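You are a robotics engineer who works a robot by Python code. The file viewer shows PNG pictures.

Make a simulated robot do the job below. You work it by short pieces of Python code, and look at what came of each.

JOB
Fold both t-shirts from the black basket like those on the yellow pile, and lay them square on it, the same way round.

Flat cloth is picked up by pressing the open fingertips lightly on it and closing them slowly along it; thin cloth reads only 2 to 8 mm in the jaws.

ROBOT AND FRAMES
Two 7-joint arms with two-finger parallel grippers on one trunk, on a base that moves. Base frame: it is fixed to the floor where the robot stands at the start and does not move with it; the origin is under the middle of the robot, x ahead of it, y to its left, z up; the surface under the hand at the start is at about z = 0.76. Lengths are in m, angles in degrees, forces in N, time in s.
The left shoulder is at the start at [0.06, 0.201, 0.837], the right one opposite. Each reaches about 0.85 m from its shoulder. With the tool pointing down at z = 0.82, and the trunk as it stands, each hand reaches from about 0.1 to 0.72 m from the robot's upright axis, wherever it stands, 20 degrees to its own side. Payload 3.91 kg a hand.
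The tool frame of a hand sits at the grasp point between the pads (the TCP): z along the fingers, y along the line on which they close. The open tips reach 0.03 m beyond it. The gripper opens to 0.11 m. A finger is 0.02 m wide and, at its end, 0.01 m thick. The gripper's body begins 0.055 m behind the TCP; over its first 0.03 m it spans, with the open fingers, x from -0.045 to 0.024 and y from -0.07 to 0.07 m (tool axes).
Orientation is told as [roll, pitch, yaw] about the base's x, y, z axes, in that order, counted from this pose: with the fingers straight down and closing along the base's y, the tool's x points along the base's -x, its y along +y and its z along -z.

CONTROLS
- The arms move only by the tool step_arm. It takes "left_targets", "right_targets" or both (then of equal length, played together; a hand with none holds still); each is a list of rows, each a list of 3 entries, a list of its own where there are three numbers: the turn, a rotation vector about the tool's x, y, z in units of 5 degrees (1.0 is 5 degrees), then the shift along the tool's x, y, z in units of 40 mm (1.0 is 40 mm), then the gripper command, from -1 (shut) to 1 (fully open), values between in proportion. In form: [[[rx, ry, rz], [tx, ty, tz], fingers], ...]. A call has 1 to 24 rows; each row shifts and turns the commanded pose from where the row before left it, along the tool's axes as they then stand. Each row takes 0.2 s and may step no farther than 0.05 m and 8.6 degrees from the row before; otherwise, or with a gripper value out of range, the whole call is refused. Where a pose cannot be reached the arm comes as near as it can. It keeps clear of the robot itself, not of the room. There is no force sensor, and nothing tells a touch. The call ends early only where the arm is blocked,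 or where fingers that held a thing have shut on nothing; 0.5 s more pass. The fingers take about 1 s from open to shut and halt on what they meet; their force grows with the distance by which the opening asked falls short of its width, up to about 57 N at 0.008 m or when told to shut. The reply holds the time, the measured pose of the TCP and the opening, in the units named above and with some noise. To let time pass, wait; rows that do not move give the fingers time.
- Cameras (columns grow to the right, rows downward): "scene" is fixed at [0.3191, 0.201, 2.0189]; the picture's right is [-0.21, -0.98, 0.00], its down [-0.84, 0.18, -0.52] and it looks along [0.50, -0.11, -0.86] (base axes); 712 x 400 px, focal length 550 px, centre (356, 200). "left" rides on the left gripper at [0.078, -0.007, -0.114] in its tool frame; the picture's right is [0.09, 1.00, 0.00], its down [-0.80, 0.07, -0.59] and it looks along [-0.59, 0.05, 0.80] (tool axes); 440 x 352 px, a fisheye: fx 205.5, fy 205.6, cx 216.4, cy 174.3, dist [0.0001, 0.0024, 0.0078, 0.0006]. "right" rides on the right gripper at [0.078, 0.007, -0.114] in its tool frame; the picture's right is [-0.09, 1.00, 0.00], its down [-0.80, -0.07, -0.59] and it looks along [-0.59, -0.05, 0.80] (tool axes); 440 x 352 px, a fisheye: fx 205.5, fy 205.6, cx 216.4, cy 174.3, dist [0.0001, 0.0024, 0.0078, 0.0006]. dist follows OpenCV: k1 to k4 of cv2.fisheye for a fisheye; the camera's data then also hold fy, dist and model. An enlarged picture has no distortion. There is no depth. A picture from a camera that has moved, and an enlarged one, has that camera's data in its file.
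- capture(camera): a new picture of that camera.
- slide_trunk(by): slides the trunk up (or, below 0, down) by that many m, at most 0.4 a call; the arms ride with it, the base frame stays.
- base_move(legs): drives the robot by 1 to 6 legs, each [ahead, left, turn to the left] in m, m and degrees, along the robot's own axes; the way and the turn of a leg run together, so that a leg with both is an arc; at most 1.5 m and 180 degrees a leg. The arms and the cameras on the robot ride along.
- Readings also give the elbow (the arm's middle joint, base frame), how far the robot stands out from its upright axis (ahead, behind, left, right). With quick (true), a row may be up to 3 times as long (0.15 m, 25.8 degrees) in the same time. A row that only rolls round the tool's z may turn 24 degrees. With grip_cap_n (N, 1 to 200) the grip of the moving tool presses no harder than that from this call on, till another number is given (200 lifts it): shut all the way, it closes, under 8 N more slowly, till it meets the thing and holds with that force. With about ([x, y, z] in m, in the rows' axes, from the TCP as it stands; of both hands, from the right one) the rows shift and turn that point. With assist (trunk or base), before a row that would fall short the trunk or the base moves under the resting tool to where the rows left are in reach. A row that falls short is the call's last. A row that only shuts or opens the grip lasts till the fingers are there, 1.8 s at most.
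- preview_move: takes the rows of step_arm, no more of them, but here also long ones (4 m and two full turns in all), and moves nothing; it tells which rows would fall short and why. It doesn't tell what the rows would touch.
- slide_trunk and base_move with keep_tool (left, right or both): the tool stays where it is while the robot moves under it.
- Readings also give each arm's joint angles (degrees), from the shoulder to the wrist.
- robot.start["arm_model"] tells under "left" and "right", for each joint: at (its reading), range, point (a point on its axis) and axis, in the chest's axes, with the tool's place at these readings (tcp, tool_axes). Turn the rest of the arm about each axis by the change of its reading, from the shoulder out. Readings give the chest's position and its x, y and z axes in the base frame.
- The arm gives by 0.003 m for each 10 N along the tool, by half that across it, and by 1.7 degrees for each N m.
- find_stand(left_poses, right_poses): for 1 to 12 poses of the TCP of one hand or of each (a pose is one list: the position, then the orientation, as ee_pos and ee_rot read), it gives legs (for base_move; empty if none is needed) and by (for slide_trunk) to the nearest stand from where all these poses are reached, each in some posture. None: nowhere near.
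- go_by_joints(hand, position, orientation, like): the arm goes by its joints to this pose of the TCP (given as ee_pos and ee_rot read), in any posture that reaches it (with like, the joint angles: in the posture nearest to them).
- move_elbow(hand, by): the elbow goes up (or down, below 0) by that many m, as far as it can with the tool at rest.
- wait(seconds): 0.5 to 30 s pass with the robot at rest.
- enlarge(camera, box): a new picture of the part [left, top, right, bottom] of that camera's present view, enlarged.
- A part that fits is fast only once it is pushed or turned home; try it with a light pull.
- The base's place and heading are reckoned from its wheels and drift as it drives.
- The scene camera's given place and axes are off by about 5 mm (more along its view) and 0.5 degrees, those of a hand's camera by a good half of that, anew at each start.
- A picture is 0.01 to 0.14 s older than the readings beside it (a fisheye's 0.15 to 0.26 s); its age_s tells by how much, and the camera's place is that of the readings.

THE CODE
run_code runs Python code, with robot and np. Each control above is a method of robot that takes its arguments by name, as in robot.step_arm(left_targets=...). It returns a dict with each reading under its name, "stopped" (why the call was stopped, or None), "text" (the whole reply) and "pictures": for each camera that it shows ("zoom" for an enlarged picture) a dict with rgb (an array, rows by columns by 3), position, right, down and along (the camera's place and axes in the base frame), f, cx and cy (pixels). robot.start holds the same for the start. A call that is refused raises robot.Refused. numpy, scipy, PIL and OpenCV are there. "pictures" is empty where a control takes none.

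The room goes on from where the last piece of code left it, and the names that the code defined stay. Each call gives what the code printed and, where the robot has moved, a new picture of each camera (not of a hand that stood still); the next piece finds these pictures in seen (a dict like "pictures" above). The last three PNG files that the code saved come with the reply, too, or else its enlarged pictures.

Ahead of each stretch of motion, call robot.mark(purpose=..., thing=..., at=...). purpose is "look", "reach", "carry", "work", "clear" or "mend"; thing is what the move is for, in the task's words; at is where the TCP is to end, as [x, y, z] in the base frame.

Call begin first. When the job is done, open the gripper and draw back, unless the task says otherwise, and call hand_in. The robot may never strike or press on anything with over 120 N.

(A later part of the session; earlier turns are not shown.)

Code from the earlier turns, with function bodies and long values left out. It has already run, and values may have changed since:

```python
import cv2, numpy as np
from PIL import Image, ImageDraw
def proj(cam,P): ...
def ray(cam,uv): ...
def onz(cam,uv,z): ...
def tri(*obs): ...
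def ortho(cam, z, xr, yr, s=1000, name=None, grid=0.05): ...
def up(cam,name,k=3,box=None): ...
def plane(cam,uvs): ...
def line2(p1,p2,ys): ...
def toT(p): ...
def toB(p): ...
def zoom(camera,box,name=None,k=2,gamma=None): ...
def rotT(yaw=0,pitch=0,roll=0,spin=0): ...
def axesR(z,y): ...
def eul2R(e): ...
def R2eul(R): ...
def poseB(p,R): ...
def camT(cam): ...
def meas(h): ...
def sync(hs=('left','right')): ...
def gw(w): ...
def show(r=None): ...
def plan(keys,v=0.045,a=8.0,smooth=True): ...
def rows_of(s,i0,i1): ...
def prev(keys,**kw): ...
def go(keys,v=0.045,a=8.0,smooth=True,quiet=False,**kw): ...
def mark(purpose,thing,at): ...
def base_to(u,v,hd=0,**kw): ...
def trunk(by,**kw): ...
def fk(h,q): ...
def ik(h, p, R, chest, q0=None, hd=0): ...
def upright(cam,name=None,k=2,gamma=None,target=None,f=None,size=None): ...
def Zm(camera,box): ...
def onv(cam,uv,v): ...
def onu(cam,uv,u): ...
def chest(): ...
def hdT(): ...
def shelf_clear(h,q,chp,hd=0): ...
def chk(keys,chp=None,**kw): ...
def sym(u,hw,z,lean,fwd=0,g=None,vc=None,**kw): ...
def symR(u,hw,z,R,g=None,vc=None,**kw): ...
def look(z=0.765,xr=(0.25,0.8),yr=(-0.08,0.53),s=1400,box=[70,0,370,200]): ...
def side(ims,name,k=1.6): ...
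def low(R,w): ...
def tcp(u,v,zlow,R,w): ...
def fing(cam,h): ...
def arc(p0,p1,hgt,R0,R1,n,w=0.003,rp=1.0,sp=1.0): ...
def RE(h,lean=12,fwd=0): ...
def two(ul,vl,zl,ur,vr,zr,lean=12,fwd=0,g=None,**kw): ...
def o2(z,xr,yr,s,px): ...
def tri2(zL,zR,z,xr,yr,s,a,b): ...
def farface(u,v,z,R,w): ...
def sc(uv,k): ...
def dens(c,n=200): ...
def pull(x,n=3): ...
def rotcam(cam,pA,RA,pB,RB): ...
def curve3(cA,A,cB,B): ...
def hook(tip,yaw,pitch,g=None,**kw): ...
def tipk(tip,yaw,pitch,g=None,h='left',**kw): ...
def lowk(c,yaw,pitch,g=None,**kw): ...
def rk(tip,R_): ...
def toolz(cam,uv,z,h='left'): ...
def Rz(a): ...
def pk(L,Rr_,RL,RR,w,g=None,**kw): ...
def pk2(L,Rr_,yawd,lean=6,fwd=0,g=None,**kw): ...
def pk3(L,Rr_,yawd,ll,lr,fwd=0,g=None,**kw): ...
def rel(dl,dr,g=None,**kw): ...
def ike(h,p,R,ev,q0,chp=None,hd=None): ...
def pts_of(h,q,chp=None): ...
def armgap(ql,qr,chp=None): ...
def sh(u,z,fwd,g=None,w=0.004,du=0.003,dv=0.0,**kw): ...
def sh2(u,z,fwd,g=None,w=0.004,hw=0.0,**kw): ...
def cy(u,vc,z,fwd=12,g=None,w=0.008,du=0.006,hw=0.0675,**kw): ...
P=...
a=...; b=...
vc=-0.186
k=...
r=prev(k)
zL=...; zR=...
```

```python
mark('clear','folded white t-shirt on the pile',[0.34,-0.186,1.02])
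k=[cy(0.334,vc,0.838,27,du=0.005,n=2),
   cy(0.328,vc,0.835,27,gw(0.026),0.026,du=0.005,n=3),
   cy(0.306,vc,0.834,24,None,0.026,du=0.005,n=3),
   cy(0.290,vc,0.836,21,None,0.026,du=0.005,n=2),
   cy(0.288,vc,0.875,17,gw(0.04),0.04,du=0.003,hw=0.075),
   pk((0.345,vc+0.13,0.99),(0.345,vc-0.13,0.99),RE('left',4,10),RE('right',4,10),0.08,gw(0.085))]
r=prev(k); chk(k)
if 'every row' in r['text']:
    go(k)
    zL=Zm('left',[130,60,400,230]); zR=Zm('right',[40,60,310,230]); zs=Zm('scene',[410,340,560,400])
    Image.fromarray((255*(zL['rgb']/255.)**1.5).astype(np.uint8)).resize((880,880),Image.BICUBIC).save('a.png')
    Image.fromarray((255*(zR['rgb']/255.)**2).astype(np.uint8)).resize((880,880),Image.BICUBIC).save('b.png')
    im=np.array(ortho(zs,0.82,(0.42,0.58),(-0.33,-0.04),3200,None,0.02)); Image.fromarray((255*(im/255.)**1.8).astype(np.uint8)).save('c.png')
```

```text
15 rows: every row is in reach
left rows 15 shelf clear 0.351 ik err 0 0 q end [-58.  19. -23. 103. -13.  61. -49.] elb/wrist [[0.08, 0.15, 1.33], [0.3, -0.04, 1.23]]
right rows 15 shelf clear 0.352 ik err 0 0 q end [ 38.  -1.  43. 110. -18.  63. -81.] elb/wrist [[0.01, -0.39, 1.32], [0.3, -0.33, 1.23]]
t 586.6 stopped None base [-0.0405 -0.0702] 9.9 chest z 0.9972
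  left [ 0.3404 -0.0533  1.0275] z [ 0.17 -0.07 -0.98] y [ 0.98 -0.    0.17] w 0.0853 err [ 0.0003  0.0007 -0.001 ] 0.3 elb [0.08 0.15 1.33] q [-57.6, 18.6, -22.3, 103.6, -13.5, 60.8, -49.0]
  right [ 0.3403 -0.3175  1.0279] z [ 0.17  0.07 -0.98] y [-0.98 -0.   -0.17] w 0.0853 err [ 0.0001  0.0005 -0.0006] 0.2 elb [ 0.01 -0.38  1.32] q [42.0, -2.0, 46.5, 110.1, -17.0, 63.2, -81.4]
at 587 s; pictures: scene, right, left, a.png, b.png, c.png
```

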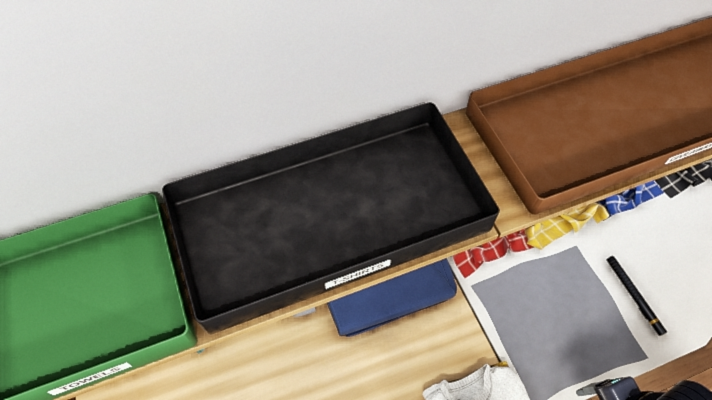

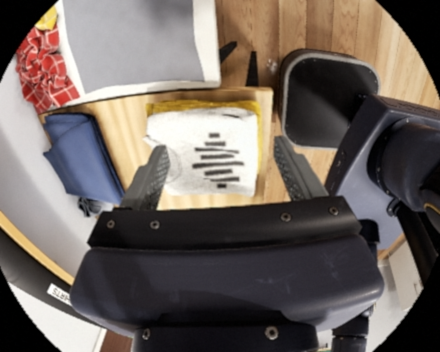

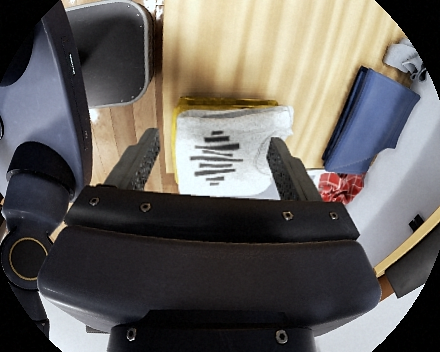

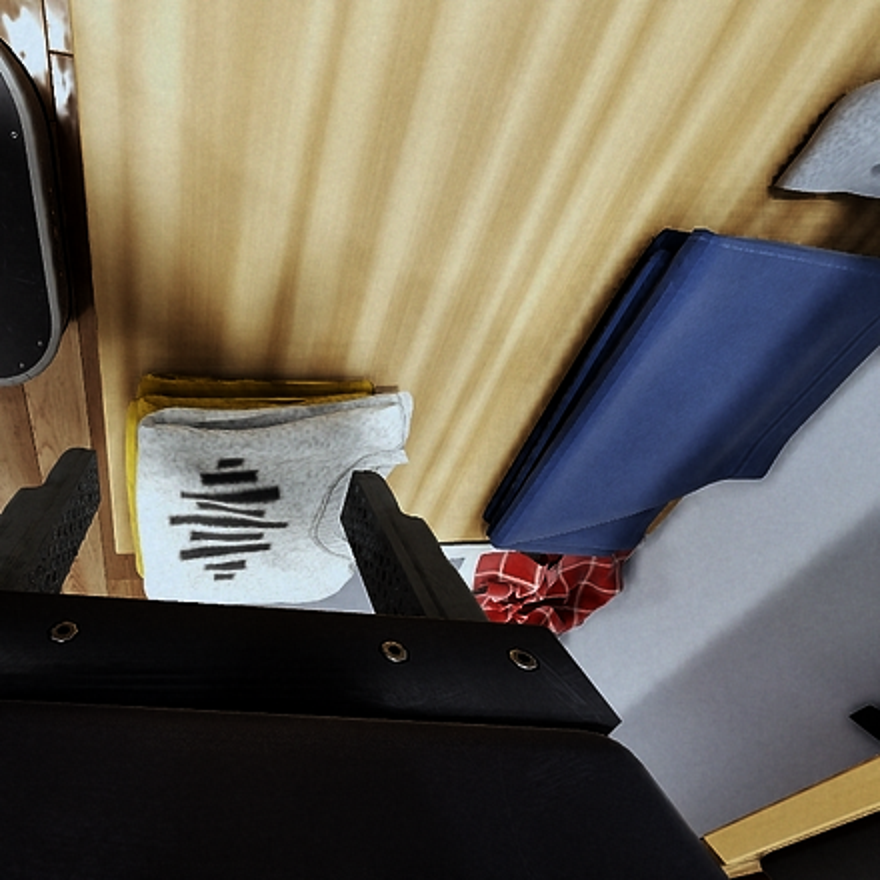

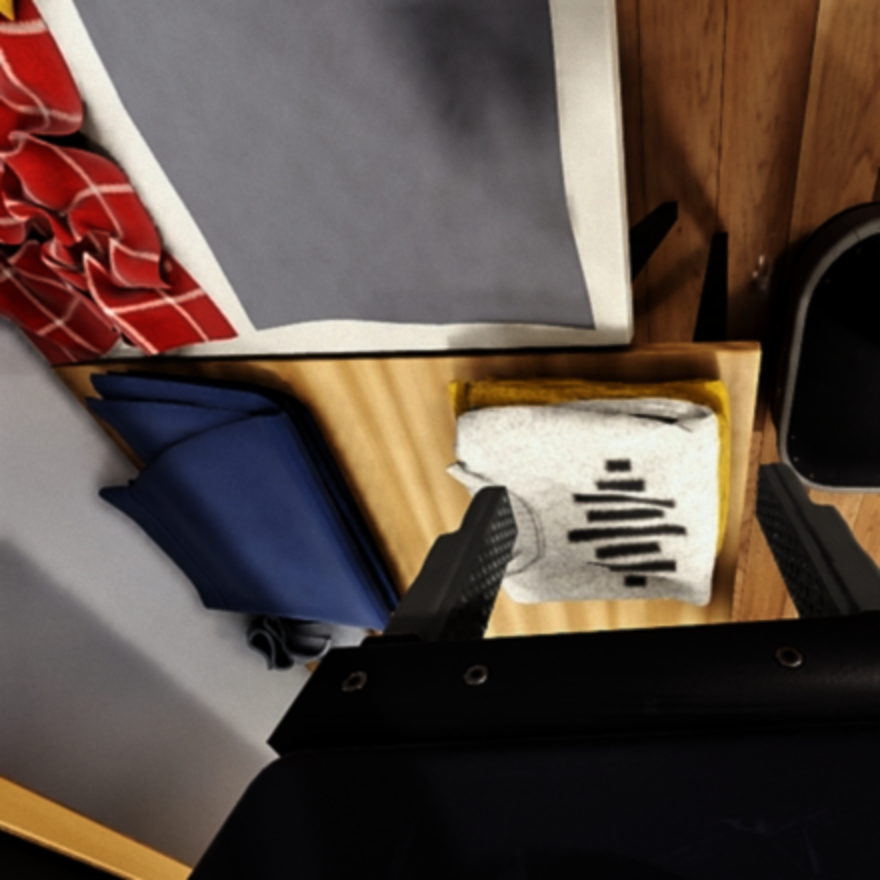

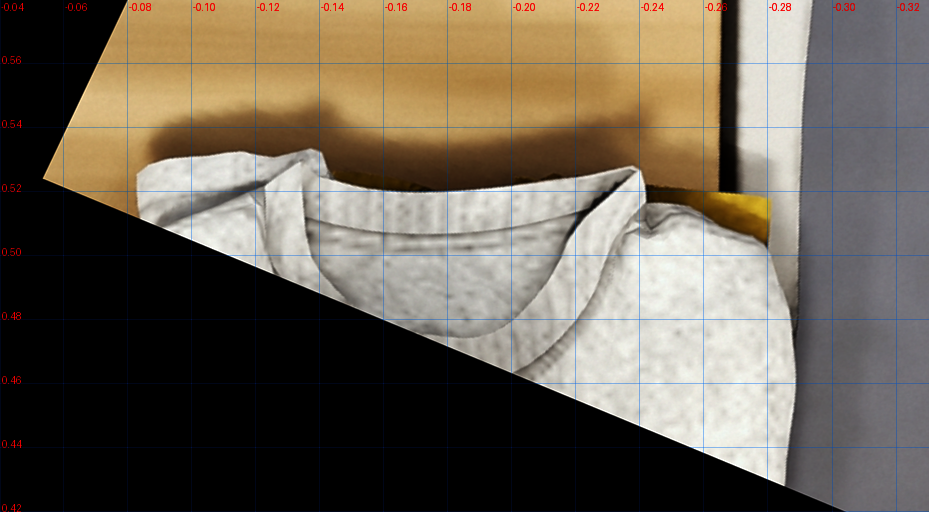

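```python
zL=Zm('left',[165,85,305,205]); zR=Zm('right',[135,85,275,205])
a=np.array(ortho(zL,0.845,(0.27,0.56),(-0.32,-0.06),2200,None,0.02)); b=np.array(ortho(zR,0.845,(0.27,0.56),(-0.32,-0.06),2200,None,0.02))
Image.fromarray(np.hstack([(255*(a/255.)**1.5).astype(np.uint8),(255*(b/255.)**2).astype(np.uint8)])).save('c.png')
Image.fromarray((255*(zL['rgb']/255.)**1.5).astype(np.uint8)).resize((880,880),Image.BICUBIC).save('a.png')
Image.fromarray((255*(zR['rgb']/255.)**2).astype(np.uint8)).resize((880,880),Image.BICUBIC).save('b.png')
```

```text
at 587 s; pictures: c.png, a.png, b.png
```

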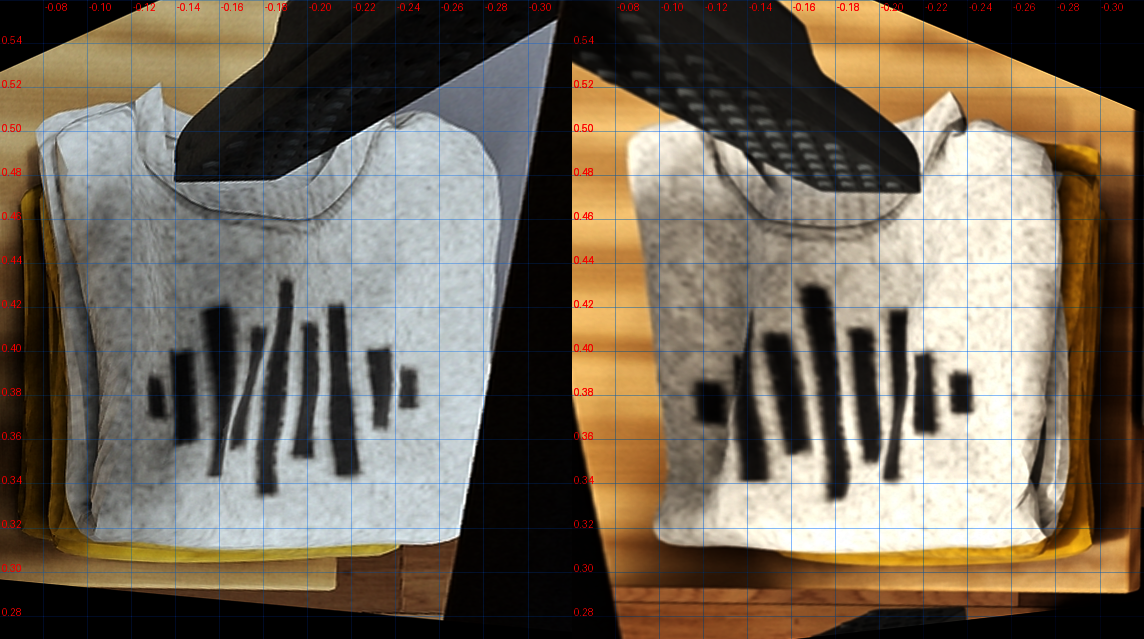

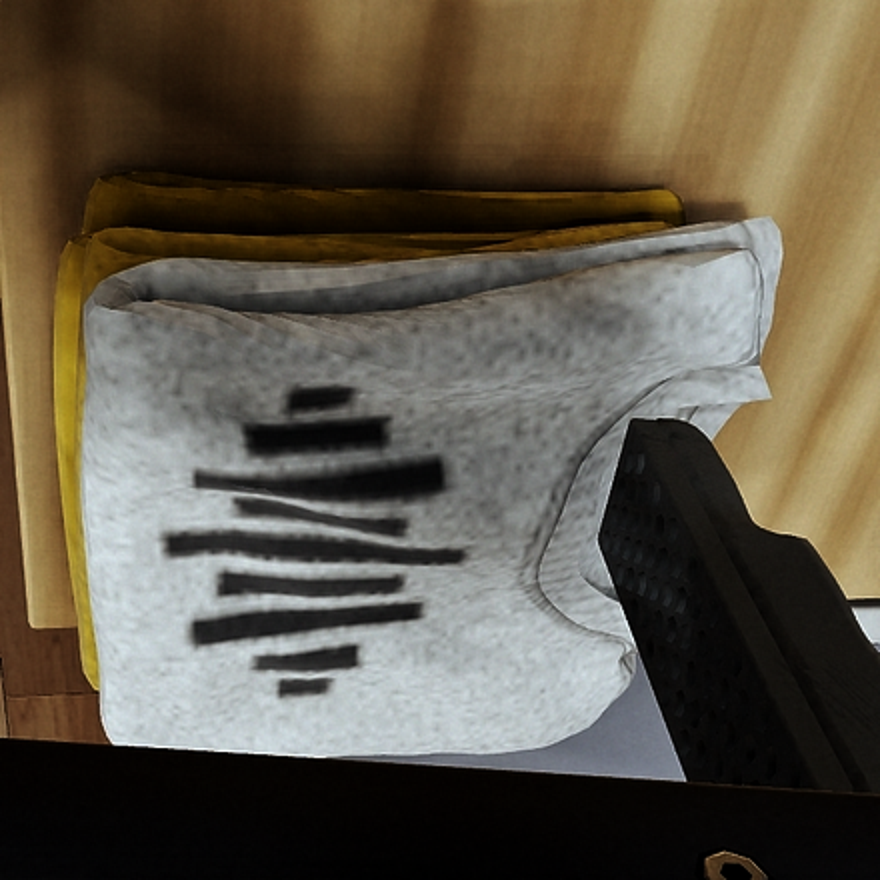

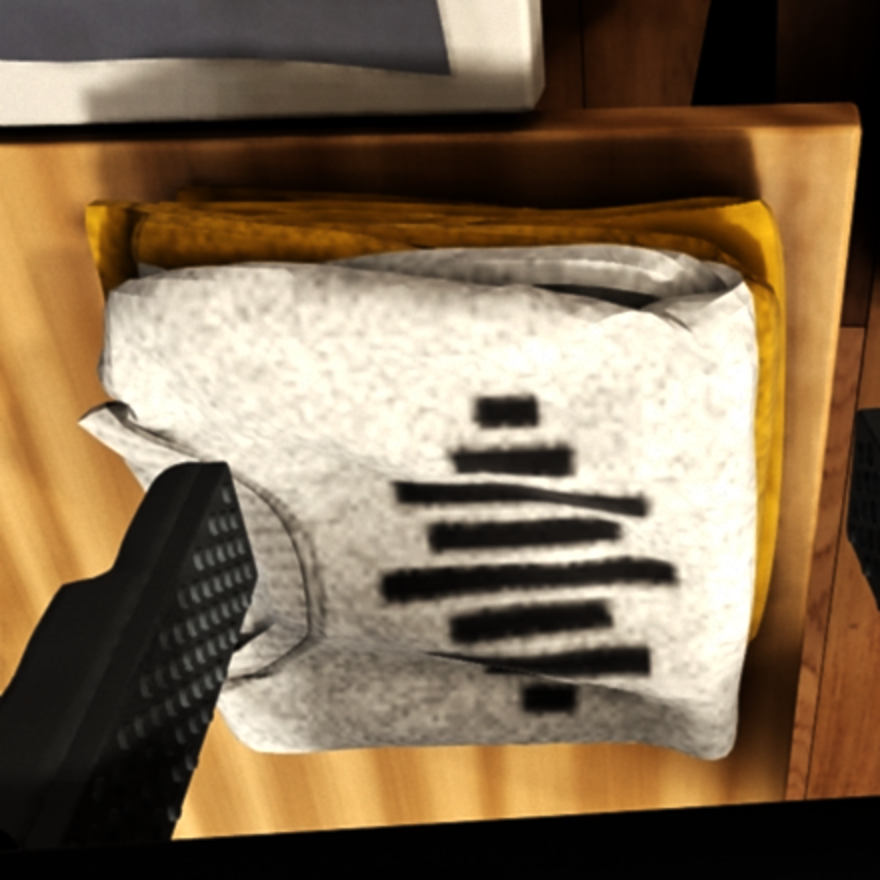

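```python
P={'collar front':((528,575),(320,600)),'mid bar far':((466,556),(382,587)),'mid bar near':((165,545),(676,573)),'left small':((320,398),(550,698)),'right small':((303,687),(507,411)),'fold L':((90,300),(722,757)),'fold R':((112,742),(745,283)),'L shoulder':((750,252),(255,748)),'R collar pucker':((628,655),(115,405)),'bar2 far':((443,472),(430,655)),'bar6 far':((423,611),(396,491))}
for n,(a,b) in P.items():
    p,e=tri((zL,np.array(a)/2),(zR,np.array(b)/2)); print(n,np.round(p,4),np.round(e,4))
print('pile base L near',onz(zL,np.array((100,178))/2,0.77),'L far',onz(zL,np.array((675,190))/2,0.77))
print('pile R near',onz(zR,np.array((765,202))/2,0.785),'R far',onz(zR,np.array((88,204))/2,0.795))
print('white hem L far',onz(zL,np.array((775,218))/2,0.825),'white R mid',onz(zR,np.array((600,245))/2,0.83))
```

```text
collar front [ 0.4443 -0.1809  0.8671] [0.0019 0.0019]
mid bar far [ 0.4266 -0.1797  0.8579] [0.0019 0.0019]
mid bar near [ 0.3339 -0.1807  0.8459] [0.0013 0.0013]
left small [ 0.3768 -0.1277  0.8504] [0.0016 0.0016]
right small [ 0.381  -0.24    0.8507] [0.0013 0.0013]
fold L [ 0.3161 -0.1004  0.847 ] [0.0001 0.0001]
fold R [ 0.3159 -0.2725  0.8401] [0.0006 0.0006]
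L shoulder [ 0.497  -0.0859  0.8452] [0.0015 0.0015]
R collar pucker [ 0.5036 -0.238   0.8459] [0.0005 0.0005]
bar2 far [ 0.4151 -0.1497  0.8558] [0.0015 0.0015]
bar6 far [ 0.4196 -0.21    0.8481] [0.0018 0.0018]
pile base L near [ 0.321  -0.0965  0.77  ] L far [ 0.5117 -0.0962  0.77  ]
pile R near [ 0.3107 -0.2729  0.785 ] R far [ 0.5214 -0.281   0.795 ]
white hem L far [ 0.5161 -0.0842  0.825 ] white R mid [ 0.3542 -0.2792  0.83  ]
at 587 s; pictures: none, as the robot has not moved
```

```python
from scipy.ndimage import uniform_filter, gaussian_filter
def g(cam,z,off=(0,0)):
    im=np.array(ortho(cam,z,(0.29+off[0],0.55+off[0]),(-0.31+off[1],-0.06+off[1]),1500,None,None)).astype(float).mean(2); return gaussian_filter(im,1.0)-gaussian_filter(im,6)
zs_=np.arange(0.80,0.89,0.002); best=None
for du in (-0.004,-0.003,-0.002,-0.001,0):
    C=[]
    for z in zs_:
        a=g(zL,z); b=g(zR,z,(du,0)); m=min(a.shape[0],b.shape[0]); a=a[:m]; b=b[:m]
        w=25; C.append(uniform_filter(a*b,w)/np.sqrt(uniform_filter(a*a,w)*uniform_filter(b*b,w)+1e-6))
    C=np.array(C); s=C.max(0)[80:340,50:320].mean(); print(du,round(s,3))
    if best is None or s>best[0]: best=(s,C)
C=best[1]; H=zs_[C.argmax(0)]; Q=C.max(0)
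print('      '+' '.join('%6.2f'%v for v in np.arange(-0.10,-0.281,-0.02)))
for u in np.arange(0.50,0.315,-0.02):
    r=int((0.55-u)*1500); print('%.2f  '%u+' '.join(('%6.3f'%H[r,int((-0.06-v)*1500)] if Q[r,int((-0.06-v)*1500)]>0.45 else '     .') for v in np.arange(-0.10,-0.281,-0.02)))
```

```text
-0.004 0.618
-0.003 0.639
-0.002 0.629
-0.001 0.597
0 0.567
       -0.10  -0.12  -0.14  -0.16  -0.18  -0.20  -0.22  -0.24  -0.26  -0.28
0.50   0.850      .      .      .      .      .      .  0.836  0.852  0.848
0.48       .  0.844      .  0.822  0.822      .      .      .  0.854  0.848
0.46   0.854      .  0.848  0.854  0.858  0.850  0.850      .  0.856  0.848
0.44   0.802      .  0.848  0.860  0.810  0.850  0.848  0.856  0.856  0.852
0.42   0.804  0.858      .  0.858  0.808  0.832  0.848      .      .  0.850
0.40   0.874  0.818  0.848  0.848  0.822  0.840  0.840  0.852  0.856  0.844
0.38   0.844  0.852  0.848  0.834  0.888  0.878  0.842  0.852  0.874  0.842
0.36   0.816  0.850      .  0.832  0.810  0.868  0.854  0.852  0.852  0.850
0.34   0.820      .  0.856  0.852  0.846  0.852  0.854  0.886  0.850  0.838
0.32       .  0.828  0.832  0.826  0.844  0.858  0.872  0.862  0.846      .
at 587 s; pictures: none, as the robot has not moved
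```

```python
s0=robot.start['pictures']['scene']['rgb']; s1=robot.capture(camera='scene')['pictures']['scene']['rgb']
d=np.abs(gaussian_filter(s0.astype(float),(1,1,0))-gaussian_filter(s1.astype(float),(1,1,0))).max(2)
Image.fromarray(np.vstack([s0,s1,np.repeat(np.clip(d*3,0,255).astype(np.uint8)[...,None],3,2)])).save('a.png')
```

```text
at 587 s; pictures: a.png
```

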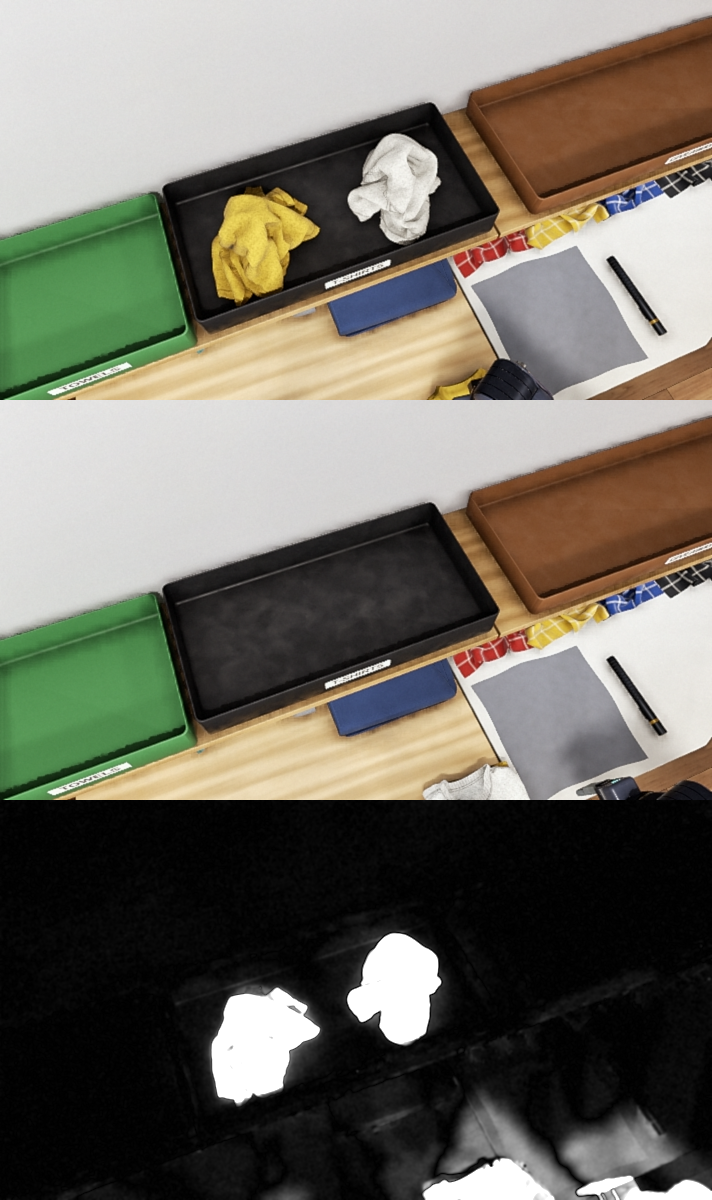

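Request:
hand_in()

```text
Handed in.
```

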